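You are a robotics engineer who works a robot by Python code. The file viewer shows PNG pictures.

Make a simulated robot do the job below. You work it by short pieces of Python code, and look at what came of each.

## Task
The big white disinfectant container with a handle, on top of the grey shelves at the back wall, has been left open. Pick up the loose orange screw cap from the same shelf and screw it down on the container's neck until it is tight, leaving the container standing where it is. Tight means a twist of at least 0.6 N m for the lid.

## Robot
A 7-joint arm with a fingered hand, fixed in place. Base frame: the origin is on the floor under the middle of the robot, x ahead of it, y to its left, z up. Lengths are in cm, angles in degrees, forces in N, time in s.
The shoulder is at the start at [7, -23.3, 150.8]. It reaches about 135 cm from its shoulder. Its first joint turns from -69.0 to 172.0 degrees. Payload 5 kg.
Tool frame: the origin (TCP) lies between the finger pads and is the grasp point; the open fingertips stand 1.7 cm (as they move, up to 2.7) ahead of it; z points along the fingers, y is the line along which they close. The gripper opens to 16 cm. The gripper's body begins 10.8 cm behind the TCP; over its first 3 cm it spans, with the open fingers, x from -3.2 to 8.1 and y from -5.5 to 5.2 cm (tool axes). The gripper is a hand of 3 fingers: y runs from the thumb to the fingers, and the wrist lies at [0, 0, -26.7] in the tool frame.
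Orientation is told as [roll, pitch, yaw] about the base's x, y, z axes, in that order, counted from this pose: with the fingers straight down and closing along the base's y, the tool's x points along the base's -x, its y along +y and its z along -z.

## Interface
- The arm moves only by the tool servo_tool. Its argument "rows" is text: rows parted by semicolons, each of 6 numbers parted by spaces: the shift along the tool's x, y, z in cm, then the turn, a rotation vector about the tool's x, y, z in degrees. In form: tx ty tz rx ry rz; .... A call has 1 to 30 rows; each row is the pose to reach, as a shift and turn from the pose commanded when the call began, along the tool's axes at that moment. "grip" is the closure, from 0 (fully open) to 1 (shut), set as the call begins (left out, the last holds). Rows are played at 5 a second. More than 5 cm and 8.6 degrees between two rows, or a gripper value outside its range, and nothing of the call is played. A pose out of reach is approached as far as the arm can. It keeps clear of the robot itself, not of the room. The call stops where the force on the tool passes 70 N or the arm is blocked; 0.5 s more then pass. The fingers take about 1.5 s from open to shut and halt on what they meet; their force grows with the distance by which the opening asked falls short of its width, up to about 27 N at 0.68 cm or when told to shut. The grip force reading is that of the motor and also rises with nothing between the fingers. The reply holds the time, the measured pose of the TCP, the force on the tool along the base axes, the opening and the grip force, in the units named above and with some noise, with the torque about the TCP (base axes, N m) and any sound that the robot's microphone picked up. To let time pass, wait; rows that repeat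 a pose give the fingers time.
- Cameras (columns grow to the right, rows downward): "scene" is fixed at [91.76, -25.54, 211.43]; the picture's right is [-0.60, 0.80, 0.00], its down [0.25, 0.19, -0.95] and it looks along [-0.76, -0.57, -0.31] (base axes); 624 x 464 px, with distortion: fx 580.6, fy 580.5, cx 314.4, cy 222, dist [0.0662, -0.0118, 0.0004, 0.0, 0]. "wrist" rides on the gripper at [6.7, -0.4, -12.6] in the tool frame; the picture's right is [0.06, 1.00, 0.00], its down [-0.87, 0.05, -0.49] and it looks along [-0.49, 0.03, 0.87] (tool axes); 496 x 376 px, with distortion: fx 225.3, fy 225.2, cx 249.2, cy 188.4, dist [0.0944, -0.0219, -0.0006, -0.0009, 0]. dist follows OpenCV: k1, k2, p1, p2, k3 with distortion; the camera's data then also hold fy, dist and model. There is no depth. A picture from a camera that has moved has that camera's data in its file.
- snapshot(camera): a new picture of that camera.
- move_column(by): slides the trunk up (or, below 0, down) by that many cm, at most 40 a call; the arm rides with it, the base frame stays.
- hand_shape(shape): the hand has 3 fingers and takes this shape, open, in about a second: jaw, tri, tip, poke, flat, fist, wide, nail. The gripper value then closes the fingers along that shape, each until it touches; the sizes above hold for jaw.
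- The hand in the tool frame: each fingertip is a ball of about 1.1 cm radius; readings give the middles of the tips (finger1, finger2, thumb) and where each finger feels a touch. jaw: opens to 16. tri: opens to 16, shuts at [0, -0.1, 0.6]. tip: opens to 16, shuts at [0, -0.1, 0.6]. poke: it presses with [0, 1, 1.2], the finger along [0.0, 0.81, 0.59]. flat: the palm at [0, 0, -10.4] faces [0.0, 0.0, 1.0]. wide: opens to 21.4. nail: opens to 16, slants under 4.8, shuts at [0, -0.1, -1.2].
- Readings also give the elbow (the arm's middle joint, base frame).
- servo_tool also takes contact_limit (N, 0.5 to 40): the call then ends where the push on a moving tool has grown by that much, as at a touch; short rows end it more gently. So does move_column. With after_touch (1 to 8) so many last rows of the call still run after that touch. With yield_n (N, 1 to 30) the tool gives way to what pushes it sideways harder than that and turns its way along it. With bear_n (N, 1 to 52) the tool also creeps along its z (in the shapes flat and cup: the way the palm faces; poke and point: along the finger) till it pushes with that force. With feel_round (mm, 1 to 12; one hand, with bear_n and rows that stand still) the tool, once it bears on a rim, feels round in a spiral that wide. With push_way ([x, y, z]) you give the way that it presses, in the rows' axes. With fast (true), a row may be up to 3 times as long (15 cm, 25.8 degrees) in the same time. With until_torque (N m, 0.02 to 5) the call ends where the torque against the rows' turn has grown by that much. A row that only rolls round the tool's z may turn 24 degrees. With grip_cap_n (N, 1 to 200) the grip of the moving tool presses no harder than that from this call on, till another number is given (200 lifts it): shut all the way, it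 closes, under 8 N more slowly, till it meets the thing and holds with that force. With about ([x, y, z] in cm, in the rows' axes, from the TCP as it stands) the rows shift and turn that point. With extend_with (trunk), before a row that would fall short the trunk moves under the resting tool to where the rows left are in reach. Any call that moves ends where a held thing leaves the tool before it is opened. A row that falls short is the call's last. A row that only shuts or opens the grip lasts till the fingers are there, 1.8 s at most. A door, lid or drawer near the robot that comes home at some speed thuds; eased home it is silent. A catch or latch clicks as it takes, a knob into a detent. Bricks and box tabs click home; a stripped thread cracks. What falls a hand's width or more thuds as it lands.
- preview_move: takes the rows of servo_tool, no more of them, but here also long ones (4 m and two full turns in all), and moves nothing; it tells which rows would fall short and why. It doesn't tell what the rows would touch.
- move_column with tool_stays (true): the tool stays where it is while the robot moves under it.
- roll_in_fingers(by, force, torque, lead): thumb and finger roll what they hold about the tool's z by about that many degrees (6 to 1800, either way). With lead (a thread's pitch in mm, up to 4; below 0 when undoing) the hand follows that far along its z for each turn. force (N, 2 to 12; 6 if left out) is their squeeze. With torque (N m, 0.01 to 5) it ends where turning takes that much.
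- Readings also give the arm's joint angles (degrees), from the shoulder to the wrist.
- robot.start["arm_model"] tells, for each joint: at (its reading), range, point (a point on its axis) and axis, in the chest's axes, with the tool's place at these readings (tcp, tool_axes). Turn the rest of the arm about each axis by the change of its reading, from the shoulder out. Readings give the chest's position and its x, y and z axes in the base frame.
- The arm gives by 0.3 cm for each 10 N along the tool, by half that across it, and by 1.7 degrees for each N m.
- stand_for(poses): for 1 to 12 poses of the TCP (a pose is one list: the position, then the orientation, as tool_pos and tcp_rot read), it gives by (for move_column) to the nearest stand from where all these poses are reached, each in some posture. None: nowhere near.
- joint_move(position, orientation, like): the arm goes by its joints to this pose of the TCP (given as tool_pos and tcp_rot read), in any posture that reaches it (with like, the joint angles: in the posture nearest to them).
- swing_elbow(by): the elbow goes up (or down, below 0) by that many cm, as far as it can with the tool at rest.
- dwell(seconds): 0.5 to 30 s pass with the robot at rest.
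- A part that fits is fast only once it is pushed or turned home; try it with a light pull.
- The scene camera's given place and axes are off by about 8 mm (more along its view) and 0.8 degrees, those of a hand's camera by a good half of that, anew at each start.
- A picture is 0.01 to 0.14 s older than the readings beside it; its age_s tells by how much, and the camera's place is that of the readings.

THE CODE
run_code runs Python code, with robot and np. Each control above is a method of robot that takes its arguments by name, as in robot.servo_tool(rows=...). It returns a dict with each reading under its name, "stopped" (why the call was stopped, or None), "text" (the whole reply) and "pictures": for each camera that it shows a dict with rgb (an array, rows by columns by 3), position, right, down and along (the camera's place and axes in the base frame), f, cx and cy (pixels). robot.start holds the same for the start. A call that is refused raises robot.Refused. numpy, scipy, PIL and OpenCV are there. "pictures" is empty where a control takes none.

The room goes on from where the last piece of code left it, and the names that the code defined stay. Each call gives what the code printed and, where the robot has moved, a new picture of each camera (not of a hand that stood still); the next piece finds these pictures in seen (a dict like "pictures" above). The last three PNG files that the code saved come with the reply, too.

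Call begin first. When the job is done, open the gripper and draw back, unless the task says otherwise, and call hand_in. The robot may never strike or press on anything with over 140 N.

Request:
begin()

```text
The code runs in /workdir/runs/start0.
clock: 0.0
tool_pos: [51.67, -53.15, 201.9]
tcp_rot: [0.0, 0.1, 0.0]
contact_force: [0.6, 0.5, 0.0]
wrist_torque: [0.0, -0.02, 0.0]
gripper_width: 16.0
gripper_force: 0.0
shape: jaw
fingertips: [[1.42, 8.98, 0.75], [-1.52, 9.07, 0.67], [0.06, -9.2, 0.42]]
joint angles: [169.6, -6.4, 132.7, 65.0, -29.0, 115.2, 17.0]
elbow: [19.58, -19.84, 205.57]
trunk travel left (down, up): [-89.8, 4.2]
chest position: [0.37, -0.5, 150.77]
chest axes: [[1.0, 0.0, -0.0026], [0.0, 1.0, 0.0032], [0.0026, -0.0032, 1.0]]
at 0 s; pictures: scene, wrist
```

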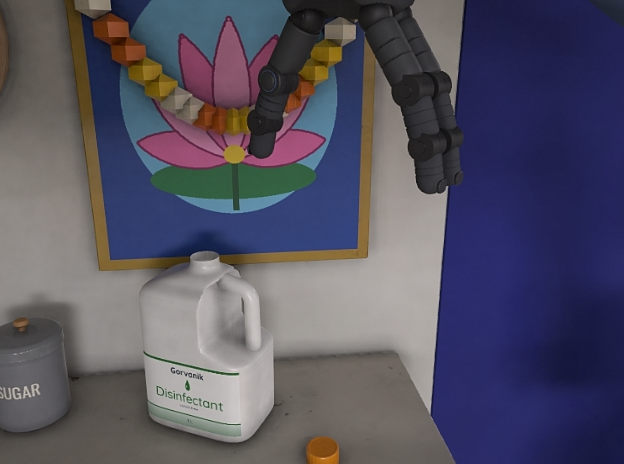

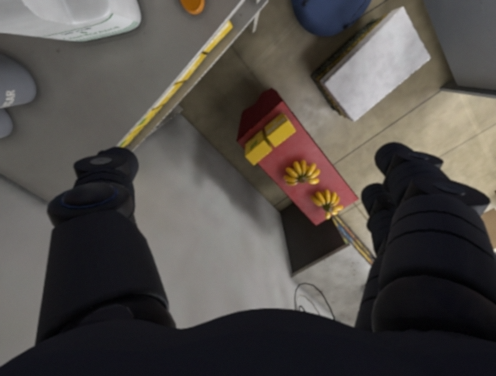

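```python
import numpy as np, cv2
from PIL import Image
s=robot.start
for k,v in s.items():
    if k!='pictures': print(k, v)
for c,p in s['pictures'].items():
    print(c,{k:(v if k!='rgb' else v.shape) for k,v in p.items()})
Image.fromarray(s['pictures']['scene']['rgb']).resize((1248,928),Image.LANCZOS).save('a.png')
Image.fromarray(s['pictures']['wrist']['rgb']).resize((992,752),Image.LANCZOS).save('b.png')
```

```text
stopped None
text clock: 0.0
tool_pos: [51.67, -53.15, 201.9]
tcp_rot: [0.0, 0.1, 0.0]
contact_force: [0.6, 0.5, 0.0]
wrist_torque: [0.0, -0.02, 0.0]
gripper_width: 16.0
gripper_force: 0.0
shape: jaw
fingertips: [[1.42, 8.98, 0.75], [-1.52, 9.07, 0.67], [0.06, -9.2, 0.42]]
joint angles: [169.6, -6.4, 132.7, 65.0, -29.0, 115.2, 17.0]
elbow: [19.58, -19.84, 205.57]
trunk travel left (down, up): [-89.8, 4.2]
chest position: [0.37, -0.5, 150.77]
chest axes: [[1.0, 0.0, -0.0026], [0.0, 1.0, 0.0032], [0.0026, -0.0032, 1.0]]
clock 0.0
tool_pos [51.67, -53.15, 201.9]
tcp_rot [0.0, 0.1, 0.0]
contact_force [0.6, 0.5, 0.0]
wrist_torque [0.0, -0.02, 0.0]
gripper_width 16.0
gripper_force 0.0
shape jaw
fingertips [[1.42, 8.98, 0.75], [-1.52, 9.07, 0.67], [0.06, -9.2, 0.42]]
joint angles [169.6, -6.4, 132.7, 65.0, -29.0, 115.2, 17.0]
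elbow [19.58, -19.84, 205.57]
trunk travel left (down, up) [-89.8, 4.2]
chest position [0.37, -0.5, 150.77]
chest axes [[1.0, 0.0, -0.0026], [0.0, 1.0, 0.0032], [0.0026, -0.0032, 1.0]]
arm_model {'at': [169.63, -6.42, 132.71, 65.02, -28.99, 115.21, 16.97], 'range': [[-66.0, 170.0], [-23.0, 147.0], [-147.0, 147.0], [2.0, 144.0], [-84.0, 84.0], [-115.0, 115.0], [-172.0, 172.0]], 'point': [[6.61, -14.04, 0.12], [6.61, -22.84, 0.14], [9.59, -20.9, 16.61], [19.09, -19.13, 54.9], [48.0, -43.59, 74.38], [50.47, -51.72, 78.45], [50.49, -51.76, 72.95]], 'axis': [[0.0, -1.0, 0.0032], [0.9841, -0.0006, -0.1776], [0.1764, 0.115, 0.9776], [0.7096, 0.6734, -0.2073], [-0.1281, 0.4126, 0.9019], [0.9565, 0.2918, 0.0024], [0.0042, -0.0058, -1.0]], 'slides': [False, False, False, False, False, False, False], 'tcp': [50.58, -51.88, 51.78], 'tool_axes': [[-1.0, 0.0, -0.0042], [0.0001, 1.0, -0.0058], [0.0042, -0.0058, -1.0]]}
scene {'position': array([ 91.76, -25.54, 211.43]), 'right': array([-0.5965,  0.8026,  0.    ]), 'down': array([ 0.2524,  0.1876, -0.9493]), 'along': array([-0.7619, -0.5663, -0.3145]), 'f': 580.6, 'cx': 314.4, 'cy': 222.0, 'fy': 580.5, 'dist': array([ 0.0662, -0.0118,  0.0004,  0.    ,  0.    ]), 'model': 'radial', 'age_s': 0.076, 'rgb': (464, 624, 3)}
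wrist {'position': array([ 44.94, -53.64, 214.5 ]), 'right': array([-6.270e-02,  9.981e-01,  7.000e-04]), 'down': array([0.8694, 0.0543, 0.4912]), 'along': array([ 0.4903,  0.0315, -0.871 ]), 'f': 225.3, 'cx': 249.2, 'cy': 188.4, 'fy': 225.2, 'dist': array([ 0.0944, -0.0219, -0.0006, -0.0009,  0.    ]), 'model': 'radial', 'age_s': 0.036, 'rgb': (376, 496, 3)}
at 0 s; pictures: a.png, b.png
```

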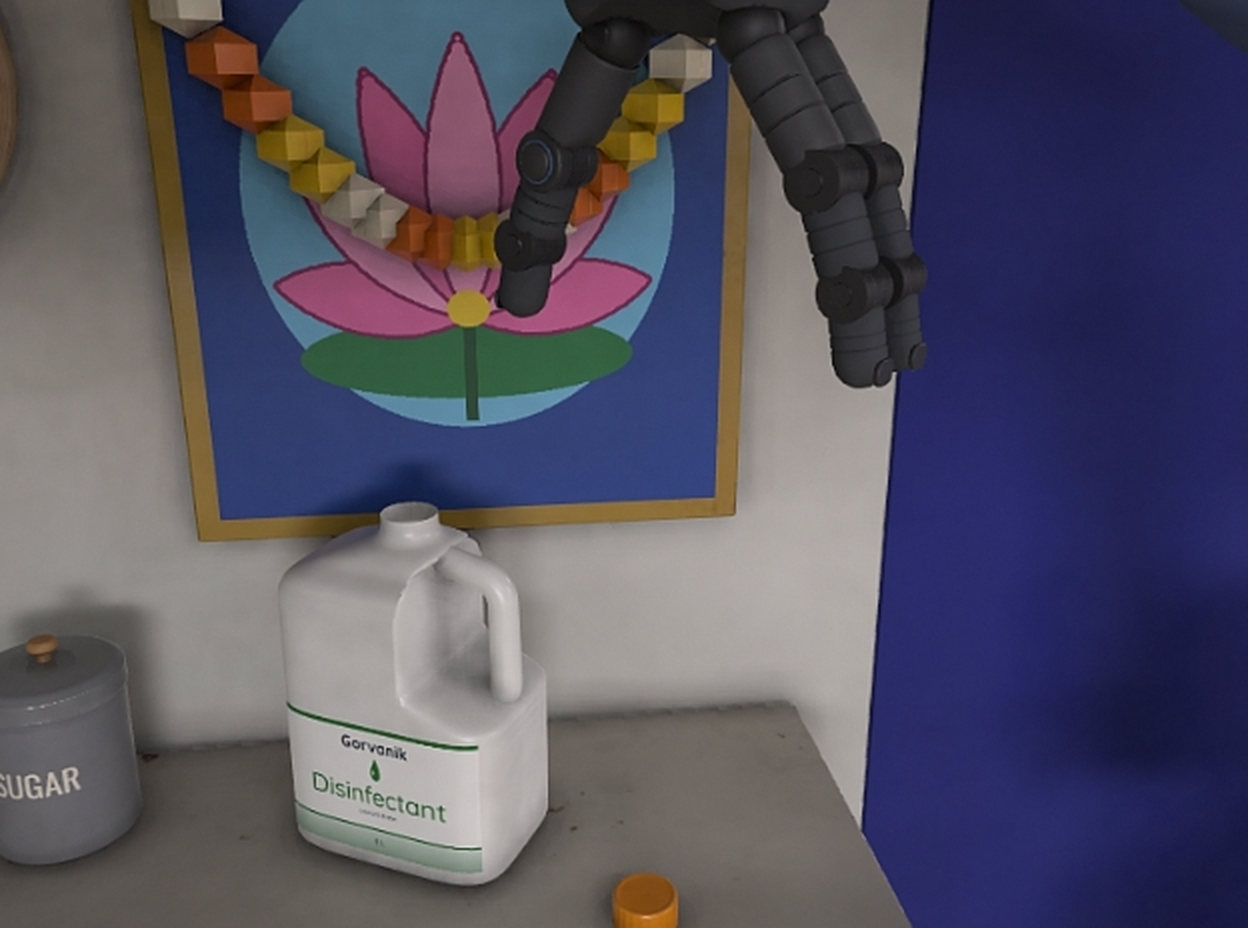

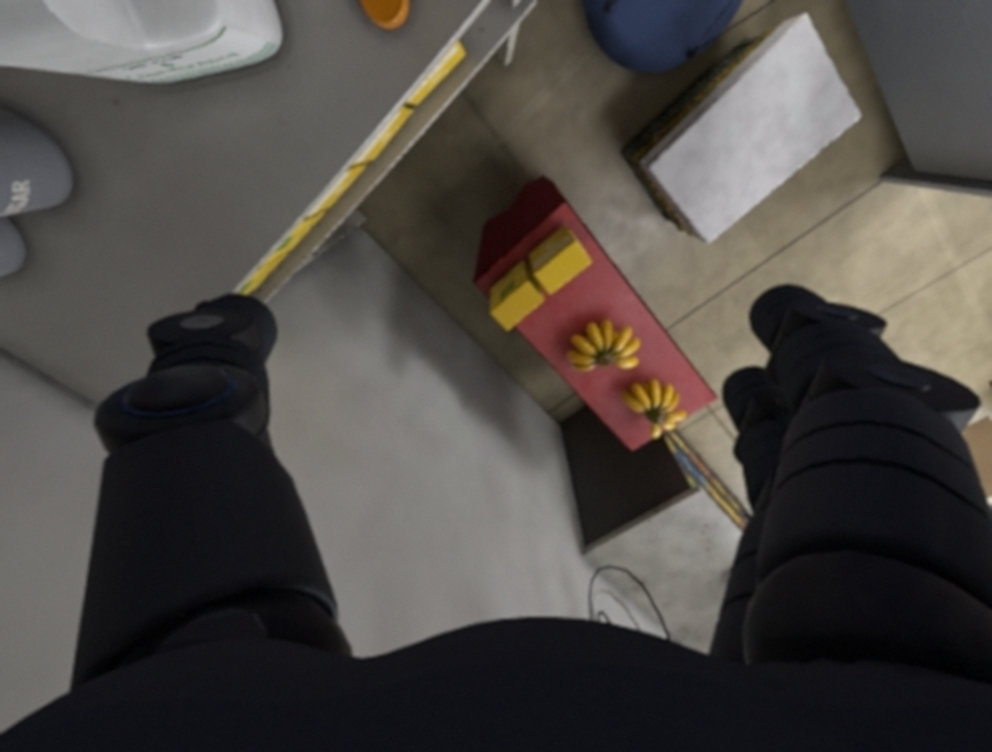

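```python
from scipy.spatial.transform import Rotation as Rot
def ray(p,u,v):
    K=np.array([[p['f'],0,p['cx']],[0,p.get('fy',p['f']),p['cy']],[0,0,1]])
    xy=cv2.undistortPoints(np.array([[[u,v]]],float),K,np.array(p['dist']))[0,0]
    d=p['right']*xy[0]+p['down']*xy[1]+p['along']
    return np.array(p['position'],float),d/np.linalg.norm(d)
def proj(p,X):
    X=np.atleast_2d(X)-p['position']
    c=np.stack([X@p['right'],X@p['down'],X@p['along']],1)
    K=np.array([[p['f'],0,p['cx']],[0,p.get('fy',p['f']),p['cy']],[0,0,1]])
    return cv2.projectPoints(c,np.zeros(3),np.zeros(3),K,np.array(p['dist']))[0][:,0]
def tri(rays):
    A=np.zeros((3,3));b=np.zeros(3)
    for o,d in rays:
        M=np.eye(3)-np.outer(d,d);A+=M;b+=M@o
    X=np.linalg.solve(A,b)
    return X,[np.linalg.norm(np.cross(X-o,d)) for o,d in rays]
def onz(p,u,v,z):
    o,d=ray(p,u,v);return o+d*(z-o[2])/d[2]
R0=np.diag([-1.,1,-1])
def rpy2R(r): return Rot.from_euler('xyz',r,degrees=True).as_matrix()@R0
def R2rpy(R): return Rot.from_matrix(R@R0.T).as_euler('xyz',degrees=True)
S0=s['pictures']['scene'];W0=s['pictures']['wrist']
X,e=tri([ray(S0,323,450),ray(W0,192,1)]);print(X,e)
z=X[2]-1
for n,(u,v) in dict(corner=(397,352),edge=(455,463),back1=(75,378),jugb=(238,441),jugl=(149,417),jugr=(274,408),sugar=(25,425)).items():
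    print(n,onz(S0,u,v,z))
for n,(u,v) in dict(e1=(243,0),e2=(118,146),jug=(141,20),jug2=(80,41),wall=(0,175),wall2=(48,205)).items():
    print(n,onz(W0,u,v,z))
print(ray(S0,204.5,257))
```

```text
[ 36.37937283 -65.36530481 155.08021326] [np.float64(0.1368036213097876), np.float64(0.1368036213097608)]
corner [  5.62432133 -70.32925744 154.08021326]
edge [ 26.40130312 -49.85407257 154.08021326]
back1 [  45.85636397 -110.96455745  154.08021326]
jugb [ 41.17650216 -77.05022023 154.08021326]
jugl [ 45.26231102 -92.04654079 154.08021326]
jugr [ 32.18441249 -77.82928184 154.08021326]
sugar [  57.23510976 -105.7170852   154.08021326]
e1 [ 35.3994966  -55.42335105 154.08021326]
e2 [ 68.02756031 -87.68472754 154.08021326]
jug [ 40.19139392 -76.43013809 154.08021326]
jug2 [ 45.02901891 -89.87895537 154.08021326]
wall [  79.03852236 -120.5769408   154.08021326]
wall2 [  88.54122219 -111.86044512  154.08021326]
(array([ 91.76, -25.54, 211.43]), array([-0.62198687, -0.69303457, -0.36446593]))
at 0 s; pictures: none, as the robot has not moved
```

```python
AM=s['arm_model']
def fk(q,cp=None,ca=None,pts=False):
    cp=np.array(last['chest position'] if cp is None else cp);ca=np.array(last['chest axes'] if ca is None else ca).T
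    R=np.eye(3);t=np.zeros(3);P=[]
    for i in range(7):
        a=np.array(AM['axis'][i]);a=a/np.linalg.norm(a);p=np.array(AM['point'][i])
        P.append(cp+ca@(R@p+t))
        Ri=Rot.from_rotvec(a*np.radians(q[i]-AM['at'][i])).as_matrix()
        t=R@(p-Ri@p)+t;R=R@Ri
    X=cp+ca@(R@np.array(AM['tcp'])+t);RR=ca@R@np.array(AM['tool_axes']).T
    return (X,RR,np.array(P)) if pts else (X,RR)
last=s
print(fk(s['joint angles'],pts=True))
def rows_to(pos,R,cur=None,step=2.5,astep=6,n=None):
    cur=cur or last
    p0=np.array(cur['tool_pos']);Rc=rpy2R(cur['tcp_rot'])
    d=Rc.T@(np.array(pos)-p0);rv=Rot.from_matrix(Rc.T@R).as_rotvec(degrees=True)
    n=n or int(max(1,np.ceil(np.linalg.norm(d)/step),np.ceil(np.linalg.norm(rv)/astep)))
    return '; '.join(' '.join('%.3f'%x for x in np.r_[d,rv]*(i+1)/n) for i in range(n))
for pos,r in [((36,-65,202),(0,0,0)),((36,-65,170),(0,0,0)),((36,-65,155),(0,0,0)),((39,-84,190),(0,0,0)),((39,-84,181),(0,0,0))]:
    print(pos,robot.preview_move(rows=rows_to(pos,rpy2R(r)))['text'])
print(robot.stand_for(poses=[[36,-65,155,0,0,0],[39,-84,181,0,0,0],[39,-84,190,0,0,0]])['text'])
```

```text
(array([ 51.10854843, -52.57494532, 202.2366448 ]), array([[-1.00001078e+00,  9.27274757e-04,  1.45273971e-03],
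       [ 8.56052637e-04,  1.00001792e+00, -2.68097611e-03],
       [-1.45500010e-03, -2.68002407e-03, -1.00002949e+00]]), array([[  6.980312  , -14.540384  , 150.827886  ],
       [  6.98035973, -23.340448  , 150.81972601],
       [ 10.01192284, -21.45899671, 167.28724797],
       [ 19.63115105, -19.82571142, 205.55387981],
       [ 48.5930373 , -44.35396574, 224.87107372],
       [ 51.0718181 , -52.49812976, 228.90744236],
       [ 51.07670558, -52.52097414, 223.40726341]]))
(36, -65, 202) every row is in reach
fingertips at the last pose, as now bent (base frame): [[34.2, -55.8, 201.4], [37.2, -55.8, 201.4], [35.7, -74.0, 201.6]]
(36, -65, 170) would fall short: row 9, 10, 11, 12, 13, 14, 15 (row 9: joint 1, 5 at its end (1 is at the shoulder); short by 2.5 cm and 0.0 degrees; another posture of the arm reaches the last pose; with extend_with the robot looks for a place from which the rows are in reach)
fingertips at the last pose, as now bent (base frame): [[34.3, -55.8, 169.4], [37.3, -55.8, 169.4], [35.8, -74.0, 169.6]]
(36, -65, 155) would fall short: row 8, 9, 10, 11, 12, 13, 14, 15, 16, 17, 18, 19, 20, 21 (row 8: joint 1, 5 at its end (1 is at the shoulder); short by 0.9 cm and 0.0 degrees; another posture of the arm reaches the last pose; with extend_with the robot looks for a place from which the rows are in reach)
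fingertips at the last pose, as now bent (base frame): [[34.3, -55.8, 154.4], [37.3, -55.8, 154.4], [35.8, -74.0, 154.6]]
(39, -84, 190) every row is in reach
fingertips at the last pose, as now bent (base frame): [[37.3, -74.8, 189.4], [40.3, -74.8, 189.4], [38.8, -93.0, 189.6]]
(39, -84, 181) every row is in reach
fingertips at the last pose, as now bent (base frame): [[37.3, -74.8, 180.4], [40.3, -74.8, 180.4], [38.8, -93.0, 180.6]]
by: 0.0
at 0 s; pictures: scene, wrist
```

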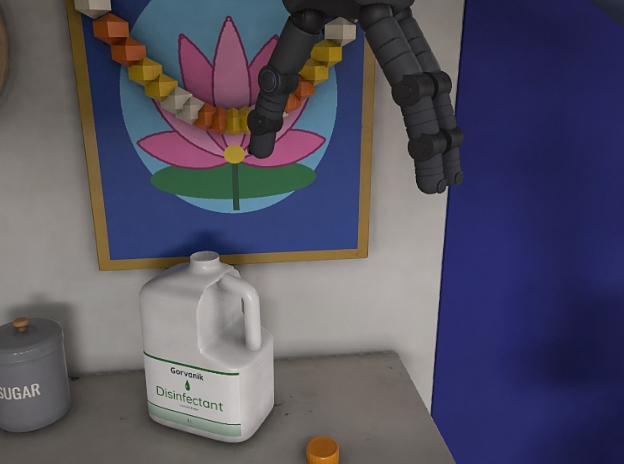

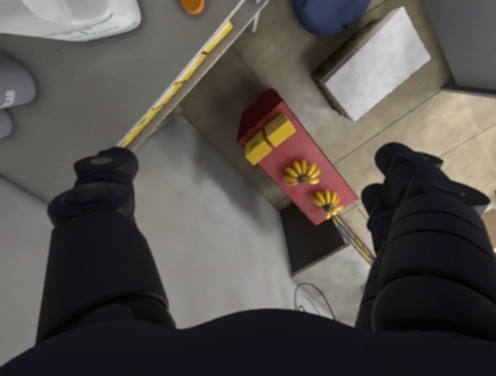

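```python
log=[]
def show(r):
    global last
    last=r
    print(r['text'])
    return r
def go(pos,rpy=None,R=None,**kw):
    R=rpy2R(rpy) if R is None else R
    st={k:kw.pop(k) for k in ['step','astep','n'] if k in kw}
    return show(robot.servo_tool(rows=rows_to(pos,R,**st),**kw))
def snap(c='wrist'):
    r=robot.snapshot(camera=c);return r['pictures'][c]
def big(p,name,box=None,k=3):
    im=Image.fromarray(p['rgb'])
    if box: im=im.crop(box)
    im.resize((im.width*k,im.height*k),Image.BICUBIC).save(name)
r=go((37,-68,202),(0,0,0))
W1=snap();S1=snap('scene')
big(W1,'a.png',k=2)
```

```text
clock: 3.1
tool_pos: [36.67, -67.99, 202.01]
tcp_rot: [0.1, 0.1, 0.0]
contact_force: [0.4, -0.6, 0.8]
wrist_torque: [0.01, 0.0, 0.0]
gripper_width: 16.01
gripper_force: 0.2
shape: jaw
fingertips: [[1.53, 8.98, 0.59], [-1.5, 8.97, 0.57], [0.06, -9.2, 0.42]]
joint angles: [170.1, -1.7, 113.1, 65.4, -24.5, 114.1, 0.9]
elbow: [18.3, -25.24, 205.9]
joints allow a turn about the tool's z of: [180.0, -170.0]
trunk travel left (down, up): [-89.8, 4.2]
chest position: [0.31, -0.52, 150.92]
chest axes: [[1.0, 0.0, -0.0019], [0.0, 1.0, 0.0039], [0.0019, -0.0039, 1.0]]
at 3 s; pictures: scene, wrist, a.png
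```

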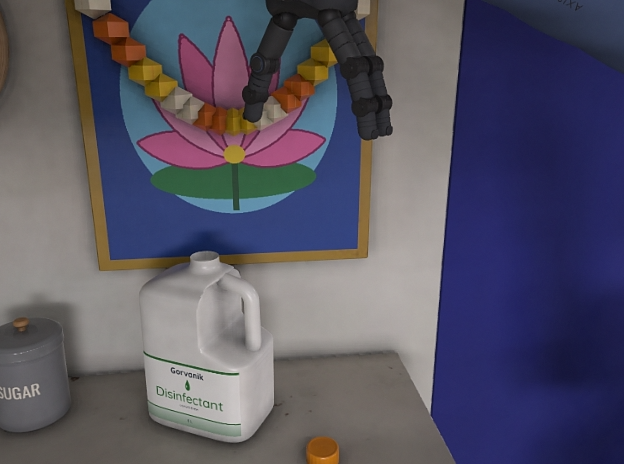

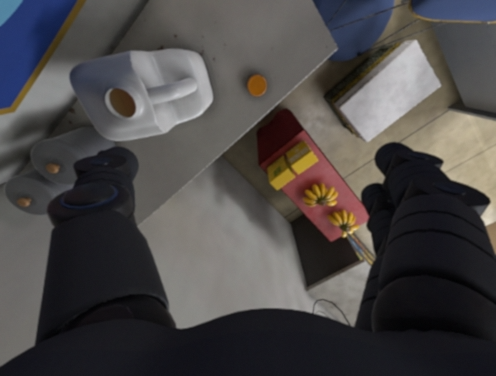

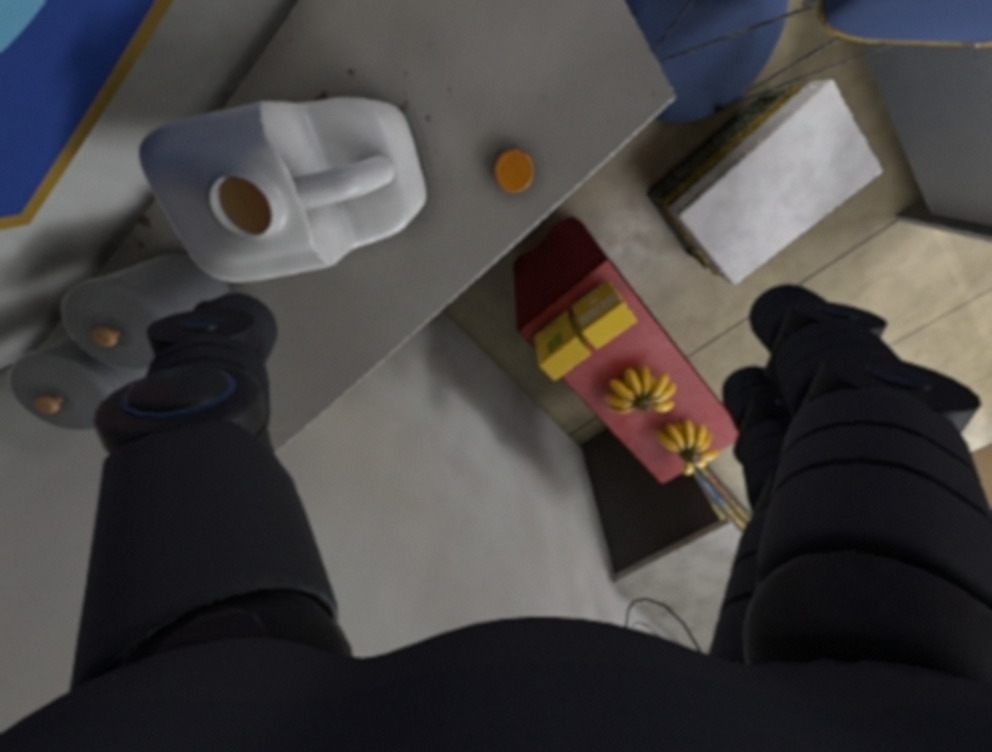

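```python
big(W1,'a.png',(90,70,160,140),12)
big(S1,'b.png',(175,235,245,305),12)
big(S1,'c.png',(290,414,360,464),12)
print(W1['position'])
print(tri([ray(S1,204.7,256.5),ray(W1,119.5,102.5)]))
print(tri([ray(S1,323,446),ray(W1,257.3,85.3)]))
```

```text
[ 30.02 -68.44 214.65]
(array([ 36.90542843, -86.52368516, 179.36777925]), [np.float64(0.06684351917949226), np.float64(0.0668435191794969)])
(array([ 35.29631152, -65.95243545, 154.72505971]), [np.float64(0.0202291626022588), np.float64(0.02022916260228206)])
at 3 s; pictures: a.png, b.png, c.png
```

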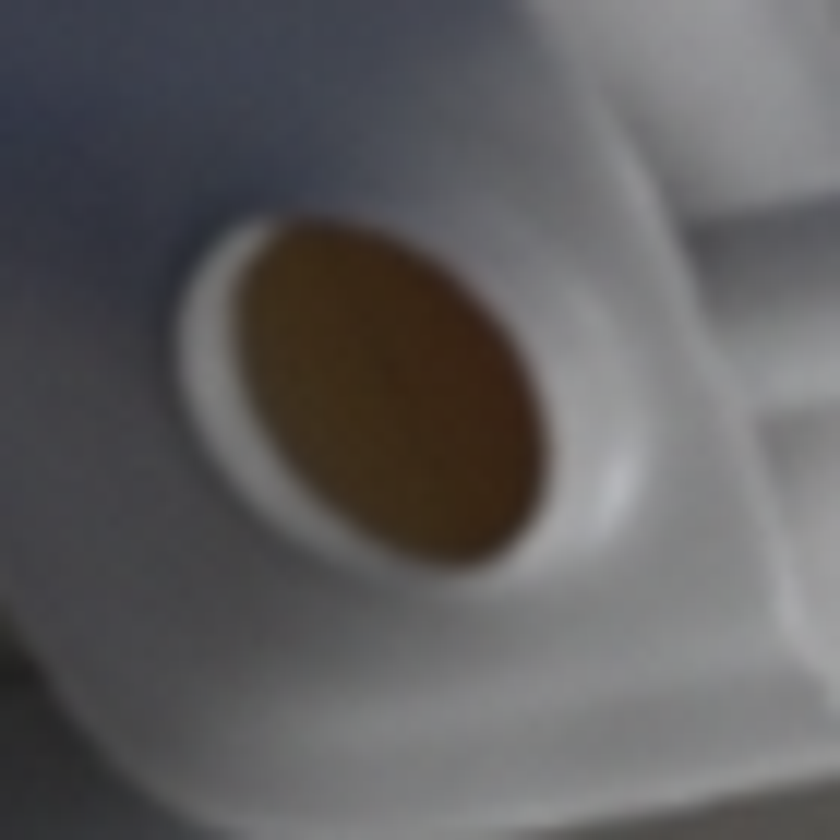

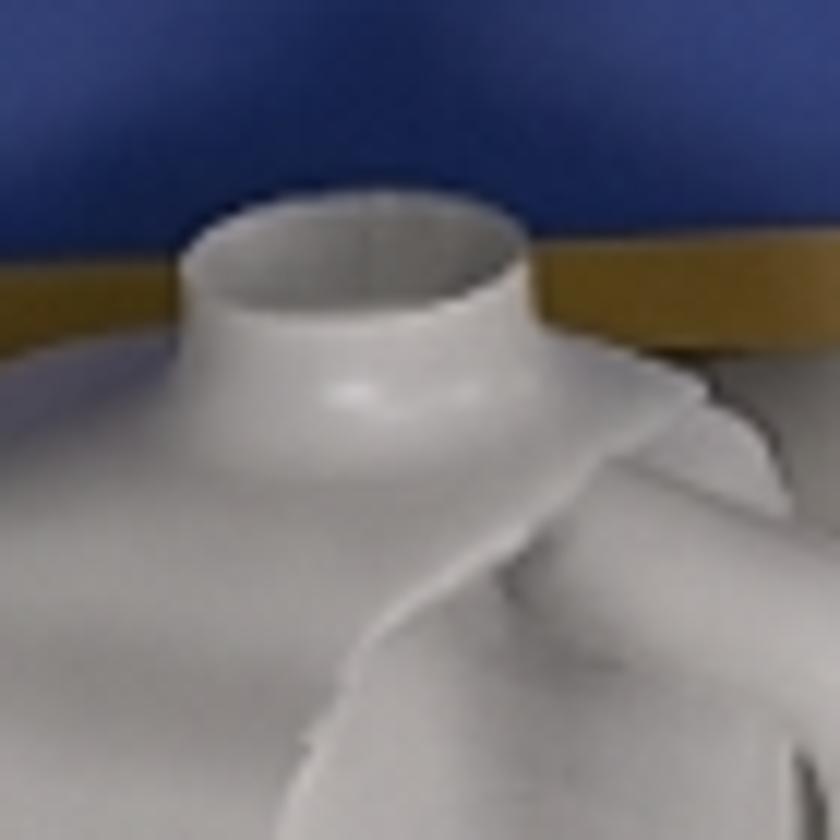

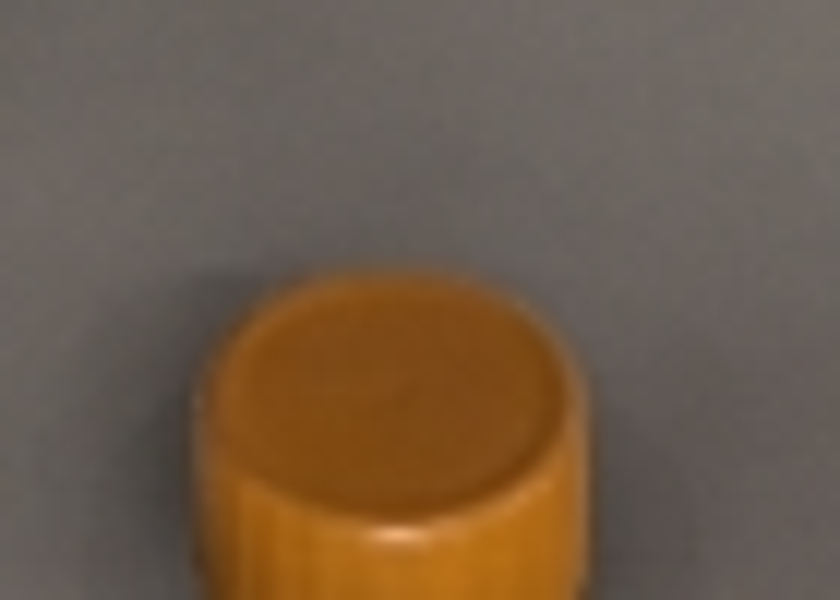

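```python
from scipy.optimize import least_squares
rng=np.array(AM['range'])
def ik(pos,R,q0,dz=0):
    cp=np.array(last['chest position'])+[0,0,dz]
    def f(q):
        X,RR=fk(q,cp)
        return np.r_[X-pos,30*Rot.from_matrix(RR@R.T).as_rotvec(),0.0005*(q-q0)]
    o=least_squares(f,np.clip(q0,rng[:,0]+.1,rng[:,1]-.1),bounds=(rng[:,0],rng[:,1]),max_nfev=80)
    return o.x,np.linalg.norm(o.fun[:6])
np.set_printoptions(precision=2,suppress=True,linewidth=160)
rs=np.random.RandomState(0)
for pos in [(35.3,-66,154),(37,-86.5,180)]:
  for dz in (0,):
    out=[]
    for i in range(30):
        q,e=ik(np.array(pos),rpy2R((0,0,0)),rs.uniform(rng[:,0],rng[:,1]),dz)
        if e<0.1: out.append(np.r_[q,fk(q,np.array(last['chest position'])+[0,0,dz],pts=True)[2][3]])
    out=np.array(out);print(pos,dz);print(out[np.argsort(out[:,0])].round(0))
```

```text
(35.3, -66, 154) 0
[[ 23. 147. -25. 120. -68.  48.  15.  -8. -55. 195.]
 [ 27. 138. -18. 119. -82.  44.  12.  -9. -62. 189.]
 [ 28. 137. -17. 118. -84.  44.  12.  -9. -63. 188.]
 [130.  -3.  72. 118.  84.  44.  55.  49. -24. 188.]
 [130.  -3.  72. 118.  84.  44.  55.  49. -24. 188.]
 [130.  -3.  72. 118.  84.  44.  55.  49. -24. 188.]
 [130.  -3.  72. 118.  84.  44.  55.  49. -24. 188.]
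 [130.  -3.  72. 118.  84.  44.  55.  49. -24. 188.]
 [130.  -3.  72. 118.  84.  44.  55.  49. -24. 188.]
 [142.  -6.  84. 120.  66.  49.  52.  41. -22. 196.]
 [152.  -6.  95. 121.  49.  52.  48.  33. -21. 201.]]
(37, -86.5, 180) 0
[[151.  17. 102.  64. -82. 115. -69.  33. -43. 197.]
 [151.  17. 102.  64. -82. 115. -69.  33. -43. 197.]
 [156.  17. 109.  64. -83. 108. -63.  30. -43. 198.]]
at 3 s; pictures: none, as the robot has not moved
```

```python
def ik5(pos,R,q0,j,val,dz=0):
    cp=np.array(last['chest position'])+[0,0,dz]
    idx=[i for i in range(7) if i!=j]
    def full(x):
        q=np.zeros(7);q[idx]=x;q[j]=val;return q
    def f(x):
        X,RR=fk(full(x),cp)
        return np.r_[X-pos,30*Rot.from_matrix(RR@R.T).as_rotvec()]
    o=least_squares(f,np.array(q0)[idx],max_nfev=60)
    return full(o.x),np.linalg.norm(o.fun)
for pos,q0 in [((35.3,-66,154),[152,-6,95,121,49,52,48]),((35.3,-66,165),[152,-6,95,121,49,52,48]),((35.3,-66,175),[152,-6,95,121,49,52,48]),((35.3,-66,188),[170,-2,113,65,-24,114,1]),((37,-86.5,180),[170,-2,113,65,-24,114,1])]:
  for dz in (0,-15):
    print(pos,dz)
    for v in range(-80,81,20):
        q,e=ik5(np.array(pos),rpy2R((0,0,0)),q0,4,v,dz)
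        m=np.minimum(q-rng[:,0],rng[:,1]-q).min()
        if e<0.1 and m>-10: print('  ',q.round(0),round(m),fk(q,np.array(last['chest position'])+[0,0,dz],pts=True)[2][3].round(0))
```

```text
(35.3, -66, 154) 0
   [179.   2. 124. 122.   0.  56.  34.] -9 [ 10. -29. 207.]
   [169.  -3. 113. 122.  20.  55.  40.] 1 [ 19. -24. 206.]
   [158.  -6. 101. 121.  40.  53.  46.] 12 [ 29. -21. 203.]
   [146.  -6.  88. 120.  60.  50.  51.] 17 [ 38. -21. 198.]
   [133.  -4.  75. 119.  80.  45.  55.] 4 [ 48. -24. 190.]
(35.3, -66, 154) -15
   [176.  -6. 115. 110.  20.  72.  44.] -6 [ 12. -21. 192.]
   [169.  -7. 105. 109.  40.  71.  54.] 1 [ 18. -20. 191.]
   [161.  -8.  95. 108.  60.  67.  63.] 9 [ 25. -20. 189.]
   [151.  -6.  83. 105.  80.  62.  70.] 4 [ 34. -21. 185.]
(35.3, -66, 165) 0
   [174.  -5. 114. 113.  20.  68.  43.] -4 [ 14. -22. 207.]
   [166.  -7. 103. 113.  40.  66.  51.] 4 [ 21. -20. 205.]
   [157.  -8.  92. 111.  60.  62.  59.] 13 [ 29. -20. 202.]
   [145.  -6.  79. 109.  80.  57.  65.] 4 [ 38. -21. 198.]
(35.3, -66, 165) -15
   [178.  -5. 113.  98.  40.  84.  63.] -8 [ 10. -22. 192.]
   [174.  -4. 107.  96.  60.  83.  77.] -4 [ 13. -23. 192.]
   [169.  -3. 100.  93.  80.  79.  90.] 1 [ 18. -24. 191.]
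(35.3, -66, 175) 0
   [179.  -5. 116. 104.  20.  79.  46.] -9 [ 10. -21. 207.]
   [174.  -6. 109. 103.  40.  78.  58.] -4 [ 14. -21. 207.]
   [168.  -6. 101. 101.  60.  75.  70.] 2 [ 19. -21. 206.]
   [160.  -5.  90.  99.  80.  70.  80.] 4 [ 26. -22. 204.]
(35.3, -66, 175) -15
   [169.  -5. 117.  82. -60. 103. -31.] 1 [ 19. -22. 191.]
   [176.  -4. 124.  85. -40.  98.  -6.] -6 [ 12. -22. 192.]
   [180.  -4. 124.  87. -20.  97.  14.] -10 [  9. -23. 192.]
(35.3, -66, 188) 0
   [174.  -3. 124.  85. -60.  98. -26.] -4 [ 15. -23. 207.]
   [178.  -4. 126.  88. -40.  95.  -4.] -8 [ 11. -23. 207.]
(35.3, -66, 188) -15
   [160.  -3.  96.  64. -40. 123. -28.] -8 [ 27. -24. 189.]
   [172.  -3. 115.  67. -20. 114.   7.] -2 [ 16. -24. 192.]
   [180.   1. 124.  68.   0. 112.  34.] -10 [  9. -27. 192.]
(37, -86.5, 180) 0
   [169.  16. 123.  70. -60.  91. -28.] 1 [ 19. -42. 203.]
   [172.  15. 122.  74. -40.  89.  -9.] -2 [ 17. -41. 204.]
   [173.  14. 119.  76. -20.  89.   9.] -3 [ 15. -40. 204.]
   [173.  13. 116.  77.   0.  88.  25.] -3 [ 15. -40. 204.]
   [174.  14. 113.  76.  20.  89.  42.] -4 [ 14. -40. 204.]
   [173.  16. 111.  74.  40.  89.  60.] -3 [ 14. -42. 204.]
   [177.  25. 118.  65.  80.  99. 105.] -7 [ 11. -50. 200.]
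(37, -86.5, 180) -15
   [160.  16. 104.  49. -40. 115. -23.] 0 [ 26. -42. 185.]
   [167.  15. 113.  53. -20. 109.   3.] 3 [ 20. -42. 187.]
   [172.  17. 117.  55.   0. 107.  25.] -2 [ 16. -43. 188.]
   [176.  20. 121.  53.  20. 108.  48.] -6 [ 13. -45. 187.]
   [180.  26. 130.  50.  40. 115.  74.] -10 [ 10. -50. 185.]
at 3 s; pictures: none, as the robot has not moved
```

```python
views=[]
def rec(tag=''):
    r=robot.dwell(seconds=0.5)
    global last
    last=r
    w=snap();sc=snap('scene')
    views.append(dict(w=w,s=sc,r=r,tag=tag))
    return len(views)-1
def brief(r):
    global last
    last=r
    print({k:r.get(k) for k in ['clock','tool_pos','tcp_rot','contact_force','wrist_torque','gripper_width','gripper_force','joint angles','stopped']})
    return r
def go(pos,rpy=None,R=None,**kw):
    R=rpy2R(rpy) if R is None else R
    st={k:kw.pop(k) for k in ['step','astep','n'] if k in kw}
    return brief(robot.servo_tool(rows=rows_to(pos,R,**st),**kw))
rec()
for i,y in enumerate((-45,-90,-135)):
    go((37,-70,202),(0,0,y));k=rec()
    big(views[k]['w'],'abc'[i]+'.png',k=2)
```

```text
{'clock': 6.0, 'tool_pos': [37.0, -69.85, 202.11], 'tcp_rot': [0.0, -0.1, -45.0], 'contact_force': [-0.6, 0.1, 0.0], 'wrist_torque': [-0.01, 0.0, -0.02], 'gripper_width': 16.01, 'gripper_force': 0.0, 'joint angles': [167.9, -0.1, 110.4, 62.7, -27.5, 115.3, 40.7], 'stopped': None}
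{'clock': 8.6, 'tool_pos': [36.93, -69.88, 202.0], 'tcp_rot': [0.2, 0.2, -90.1], 'contact_force': [-0.2, 0.5, -0.4], 'wrist_torque': [0.0, -0.02, 0.03], 'gripper_width': 16.01, 'gripper_force': 0.1, 'joint angles': [167.6, -0.1, 110.0, 62.9, -28.5, 115.5, 84.5], 'stopped': None}
{'clock': 11.2, 'tool_pos': [37.01, -70.1, 201.91], 'tcp_rot': [0.1, -0.2, -135.1], 'contact_force': [-0.5, 0.1, -0.7], 'wrist_torque': [0.02, 0.01, -0.01], 'gripper_width': 16.01, 'gripper_force': 0.1, 'joint angles': [167.4, -0.1, 109.8, 63.0, -28.5, 115.2, 129.4], 'stopped': None}
at 12 s; pictures: scene, wrist, a.png, b.png, c.png
```

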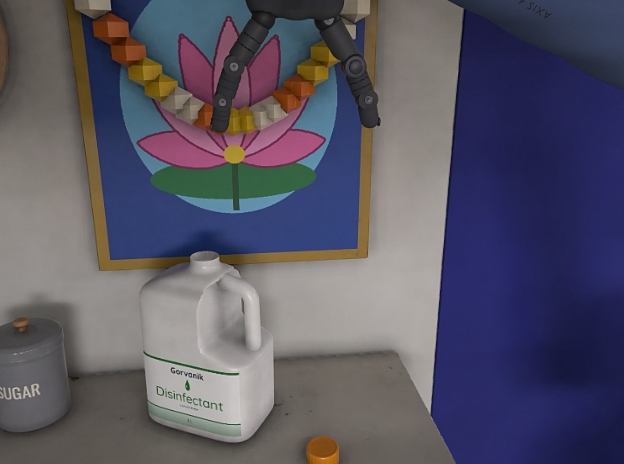

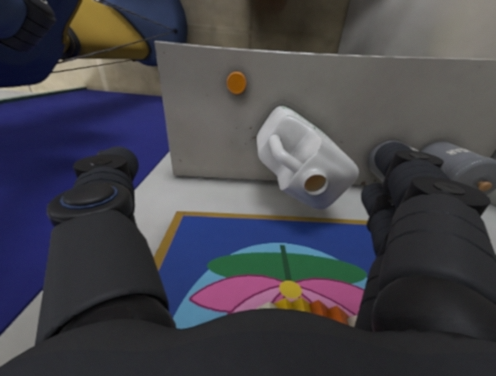

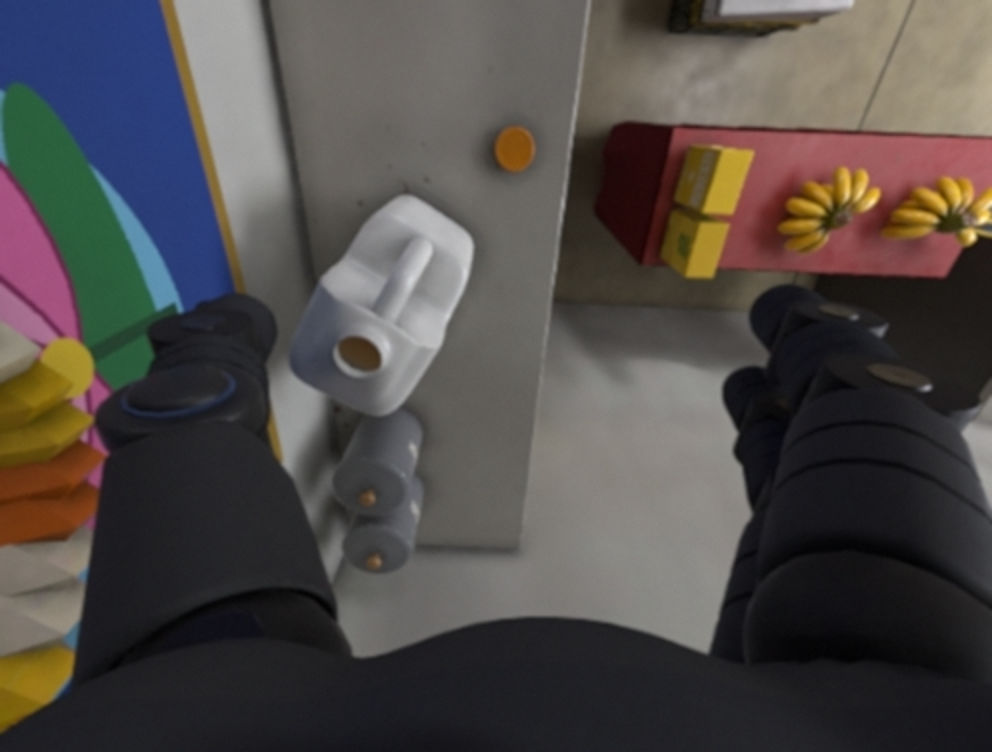

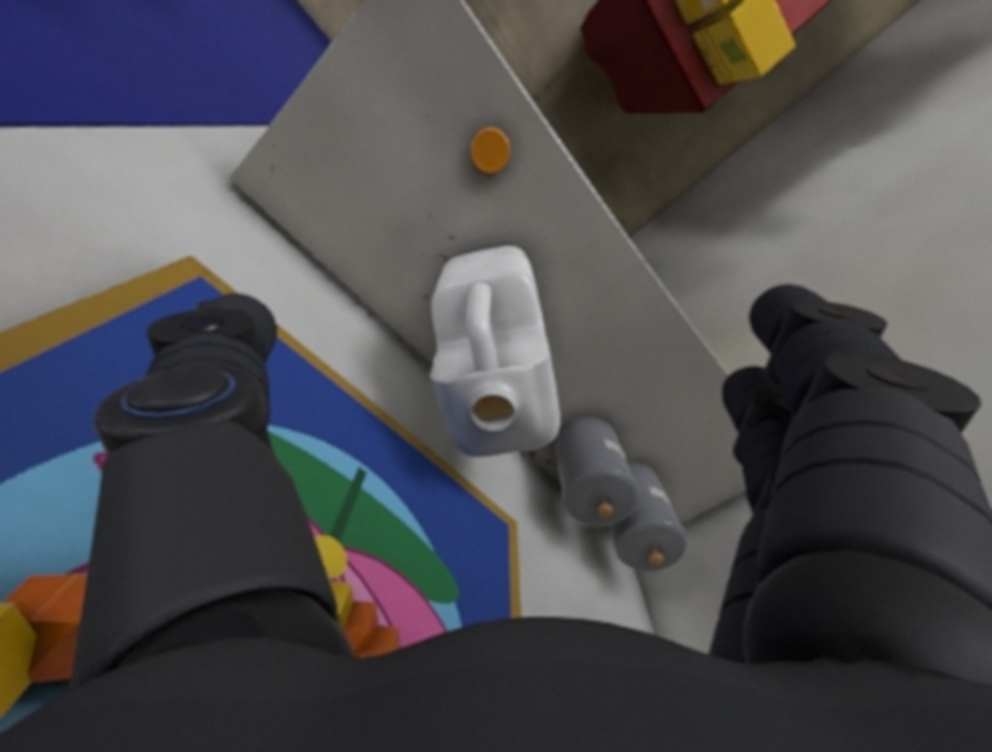

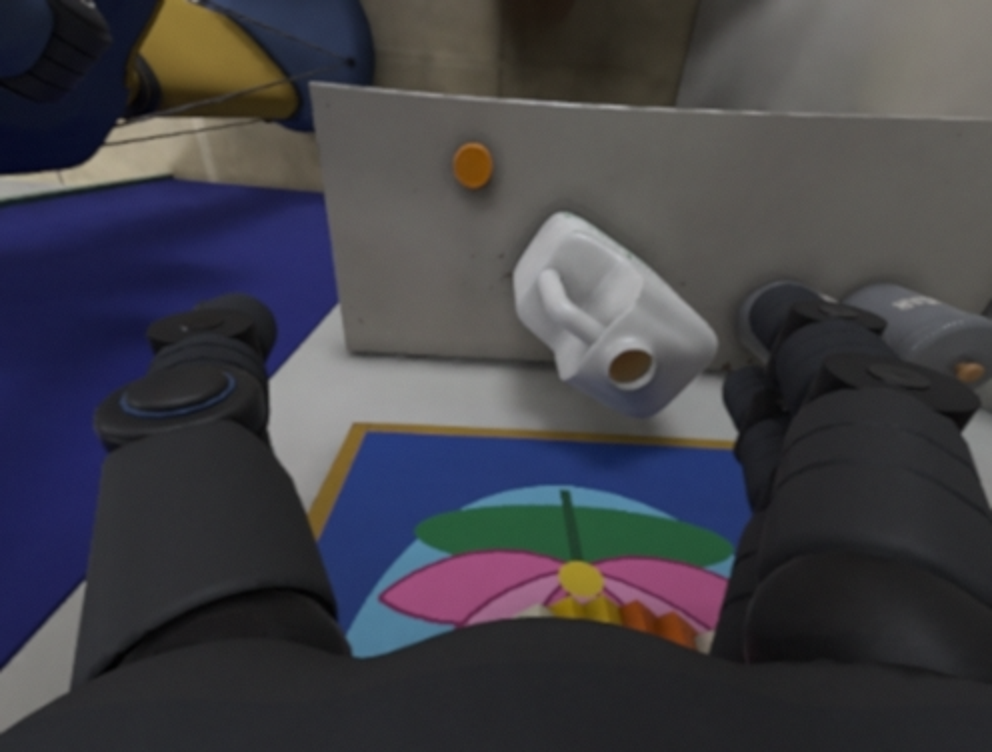

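```python
V=[v['w'] for v in views]
def wd(X): return ((X[0]-36.9)+(X[1]+86.5))/np.sqrt(2)
for n,rr in dict(yellow=[(S1,234.3,154.3),(V[3],290.3,289.5),(V[1],33,183)],
  frameR=[(S1,367.7,257.5),(V[3],176.5,211.5),(V[2],95,128)],
  frameL=[(S1,100,270),(V[2],257.5,260),(V[0],14,113)],
  shelfc=[(S1,397,352),(V[3],174,176),(V[2],115.5,90)],
  bead=[(S1,234,134),(V[3],298,298.5)],
  bead2=[(S1,234,134),(V[1],46,211)],
  ).items():
    X,e=tri([ray(*a) for a in rr]);print(n,X,np.array(e),wd(X))
print(onz(V[3],155,41,152.3),onz(V[3],490,58,152.3))
```

```text
yellow [ 26.1  -90.64 192.54] [0.3  0.54 0.25] -10.560162423536841
frameR [  9.62 -75.88 172.89] [0.87 0.54 0.43] -11.783967636569875
frameL [  41.45 -106.63  173.63] [0.14 0.07 0.17] -11.021660330410356
shelfc [  3.81 -72.37 152.34] [0.99 0.67 0.57] -13.410467153581024
bead [ 28.8  -87.85 196.56] [0.35 0.35] -6.685351702670309
bead2 [ 29.05 -87.46 196.65] [0.27 0.27] -6.225126062378717
[ 27.45 -49.11 152.3 ] [  81.05 -102.24  152.3 ]
at 12 s; pictures: none, as the robot has not moved
```

```python
big(views[2]['s'],'a.png',(120,40,340,160),5)
big(V[1],'b.png',(0,140,110,376),4)
big(V[2],'c.png',(0,250,220,376),5)
```

```text
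at 12 s; pictures: a.png, b.png, c.png
```

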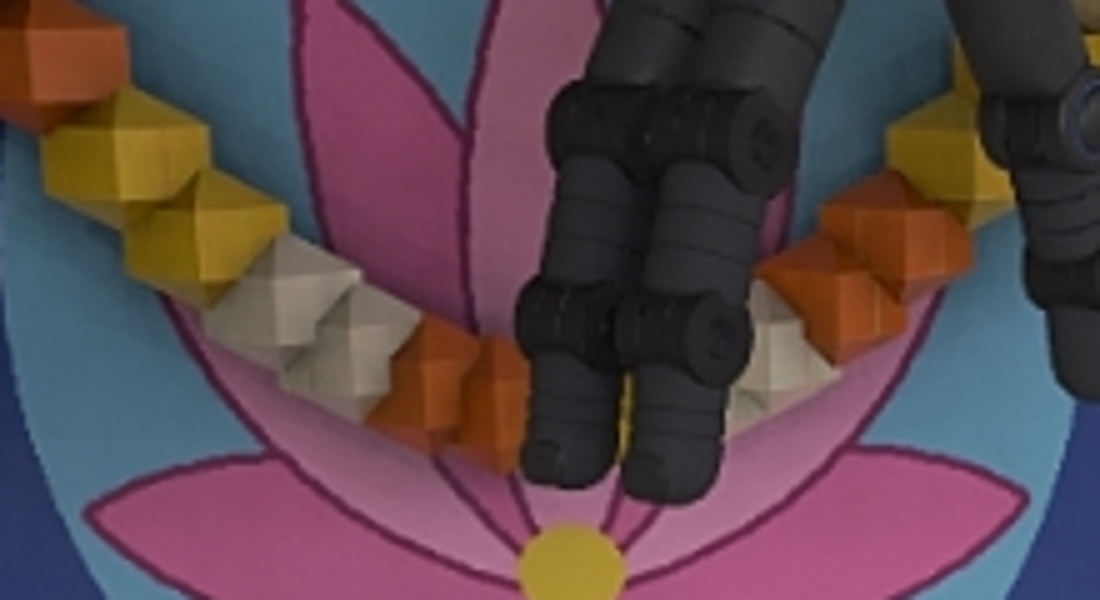

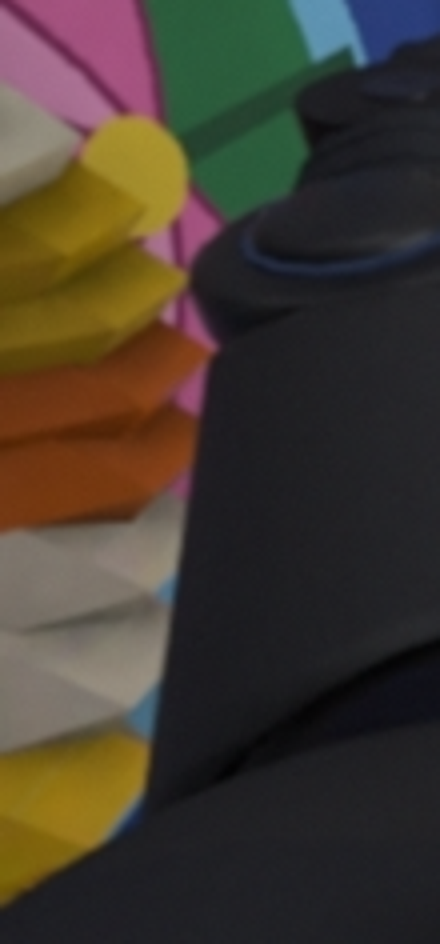

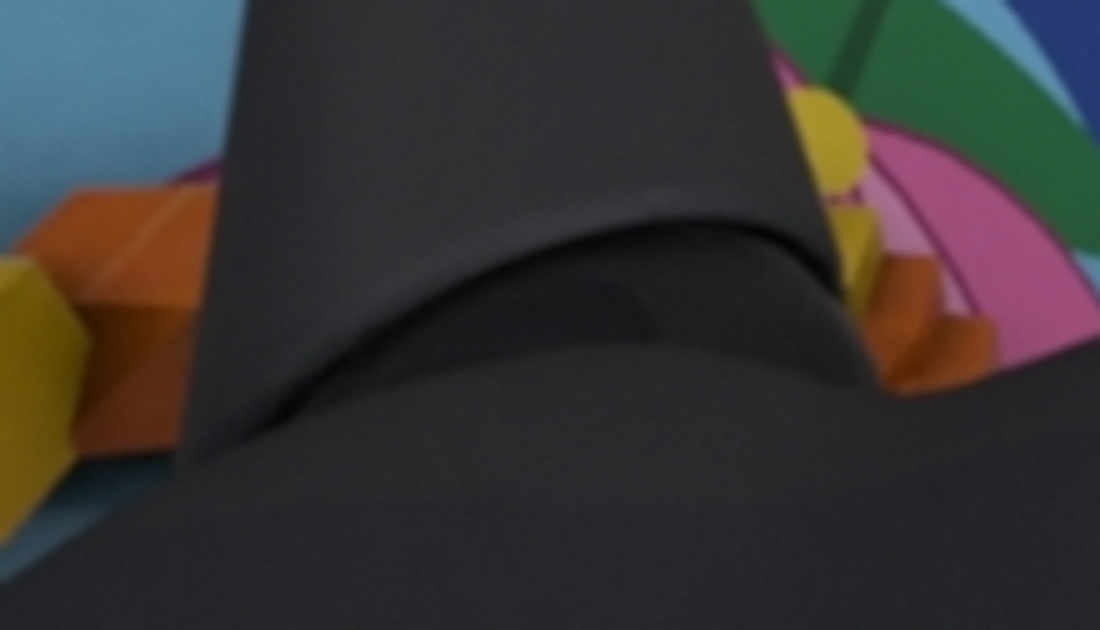

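```python
go((37,-68,201),(0,0,-90))
for sh in ('tri','jaw'):
    r=robot.hand_shape(shape=sh)
    for g in (0.5,0.7):
        r=robot.servo_tool(rows='0 0 0 0 0 0;0 0 0 0 0 0',grip=g)
        print(sh,g,r['gripper_width'],r['fingertips'],r['gripper_force'])
r=robot.servo_tool(rows='0 0 0 0 0 0;0 0 0 0 0 0',grip=0.45);show(r)
```

```text
{'clock': 13.6, 'tool_pos': [36.87, -68.17, 200.95], 'tcp_rot': [0.1, 0.2, -90.2], 'contact_force': [0.8, 0.8, -0.4], 'wrist_torque': [0.01, 0.05, -0.02], 'gripper_width': 16.01, 'gripper_force': 0.1, 'joint angles': [169.9, -2.0, 113.1, 66.9, -27.0, 113.0, 88.7], 'stopped': None}
tri 0.5 7.89 [[1.51, 5.05, 0.61], [-1.47, 4.95, 0.59], [0.01, -5.19, 0.48]] 0.2
tri 0.7 4.83 [[1.52, 3.38, 0.56], [-1.42, 3.37, 0.6], [0.0, -3.46, 0.5]] 0.0
jaw 0.5 7.91 [[1.54, 4.94, 0.65], [-1.47, 4.98, 0.54], [-0.04, -5.18, 0.5]] 0.1
jaw 0.7 4.81 [[1.44, 3.33, 0.59], [-1.54, 3.41, 0.53], [-0.04, -3.51, 0.5]] 0.1
clock: 23.9
tool_pos: [36.92, -68.18, 200.92]
tcp_rot: [0.1, 0.1, -90.3]
contact_force: [-0.3, -0.3, -0.1]
mean force: [-0.1, -0.11, -0.05]
wrist_torque: [-0.02, -0.01, -0.02]
gripper_width: 8.67
gripper_force: 0.1
shape: jaw
fingertips: [[1.54, 5.41, 0.56], [-1.52, 5.4, 0.56], [0.06, -5.6, 0.49]]
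joint angles: [169.9, -2.0, 113.1, 66.9, -27.0, 113.0, 88.8]
elbow: [18.48, -25.05, 205.71]
joints allow a turn about the tool's z of: [90.0, -260.0]
trunk travel left (down, up): [-89.8, 4.2]
chest position: [0.23, -0.6, 150.83]
chest axes: [[1.0, 0.0, -0.0021], [0.0, 1.0, 0.0039], [0.0021, -0.0039, 1.0]]
at 24 s; pictures: scene, wrist
```

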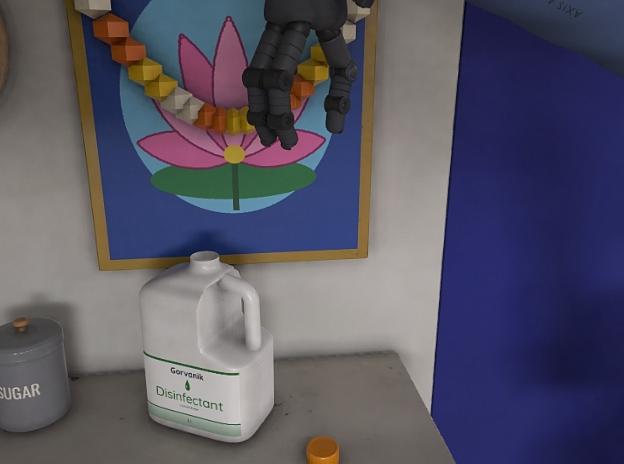

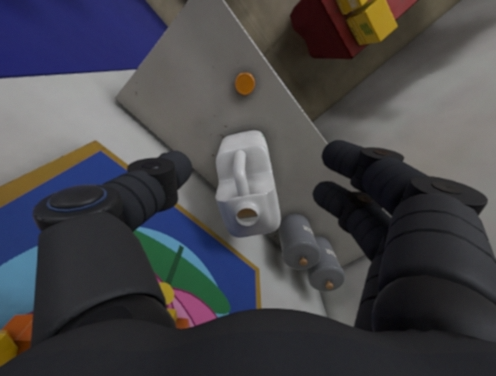

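```python
brief(robot.move_column(by=-14));rec()
go((39,-79,186),(0,0,-90));k=rec();big(views[k]['w'],'a.png',k=2)
go((39,-79,186),(0,0,-150));k=rec();big(views[k]['w'],'b.png',k=2)
go((40,-77,186),(0,0,-30));k=rec();big(views[k]['w'],'c.png',k=2)
```

```text
{'clock': 26.2, 'tool_pos': [36.82, -68.07, 186.98], 'tcp_rot': [0.1, 0.1, -90.3], 'contact_force': [-0.4, 0.6, -0.1], 'wrist_torque': [0.0, 0.04, 0.0], 'gripper_width': 8.7, 'gripper_force': 0.0, 'joint angles': [169.8, -2.1, 113.1, 67.3, -27.5, 112.7, 88.3], 'stopped': None}
{'clock': 28.8, 'tool_pos': [39.22, -79.28, 185.89], 'tcp_rot': [0.2, 0.0, -89.9], 'contact_force': [-0.5, -0.4, 0.1], 'wrist_torque': [0.02, 0.01, -0.03], 'gripper_width': 8.7, 'gripper_force': 0.1, 'joint angles': [165.8, 9.1, 111.6, 53.7, -25.3, 114.2, 88.3], 'stopped': None}
{'clock': 32.7, 'tool_pos': [38.96, -78.75, 186.22], 'tcp_rot': [-0.1, -0.2, -150.0], 'contact_force': [-0.7, 0.0, -0.1], 'wrist_torque': [-0.01, -0.02, 0.03], 'gripper_width': 8.7, 'gripper_force': 0.0, 'joint angles': [164.8, 8.8, 109.8, 53.5, -27.0, 115.3, 145.2], 'stopped': None}
{'clock': 38.5, 'tool_pos': [40.11, -77.11, 185.83], 'tcp_rot': [0.0, -0.3, -30.1], 'contact_force': [1.1, -0.3, 0.3], 'wrist_torque': [0.01, -0.03, -0.02], 'gripper_width': 8.7, 'gripper_force': 0.1, 'joint angles': [170.1, 7.9, 117.7, 57.3, -14.5, 111.1, 44.1], 'stopped': None}
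at 39 s; pictures: scene, wrist, a.png, b.png, c.png
```

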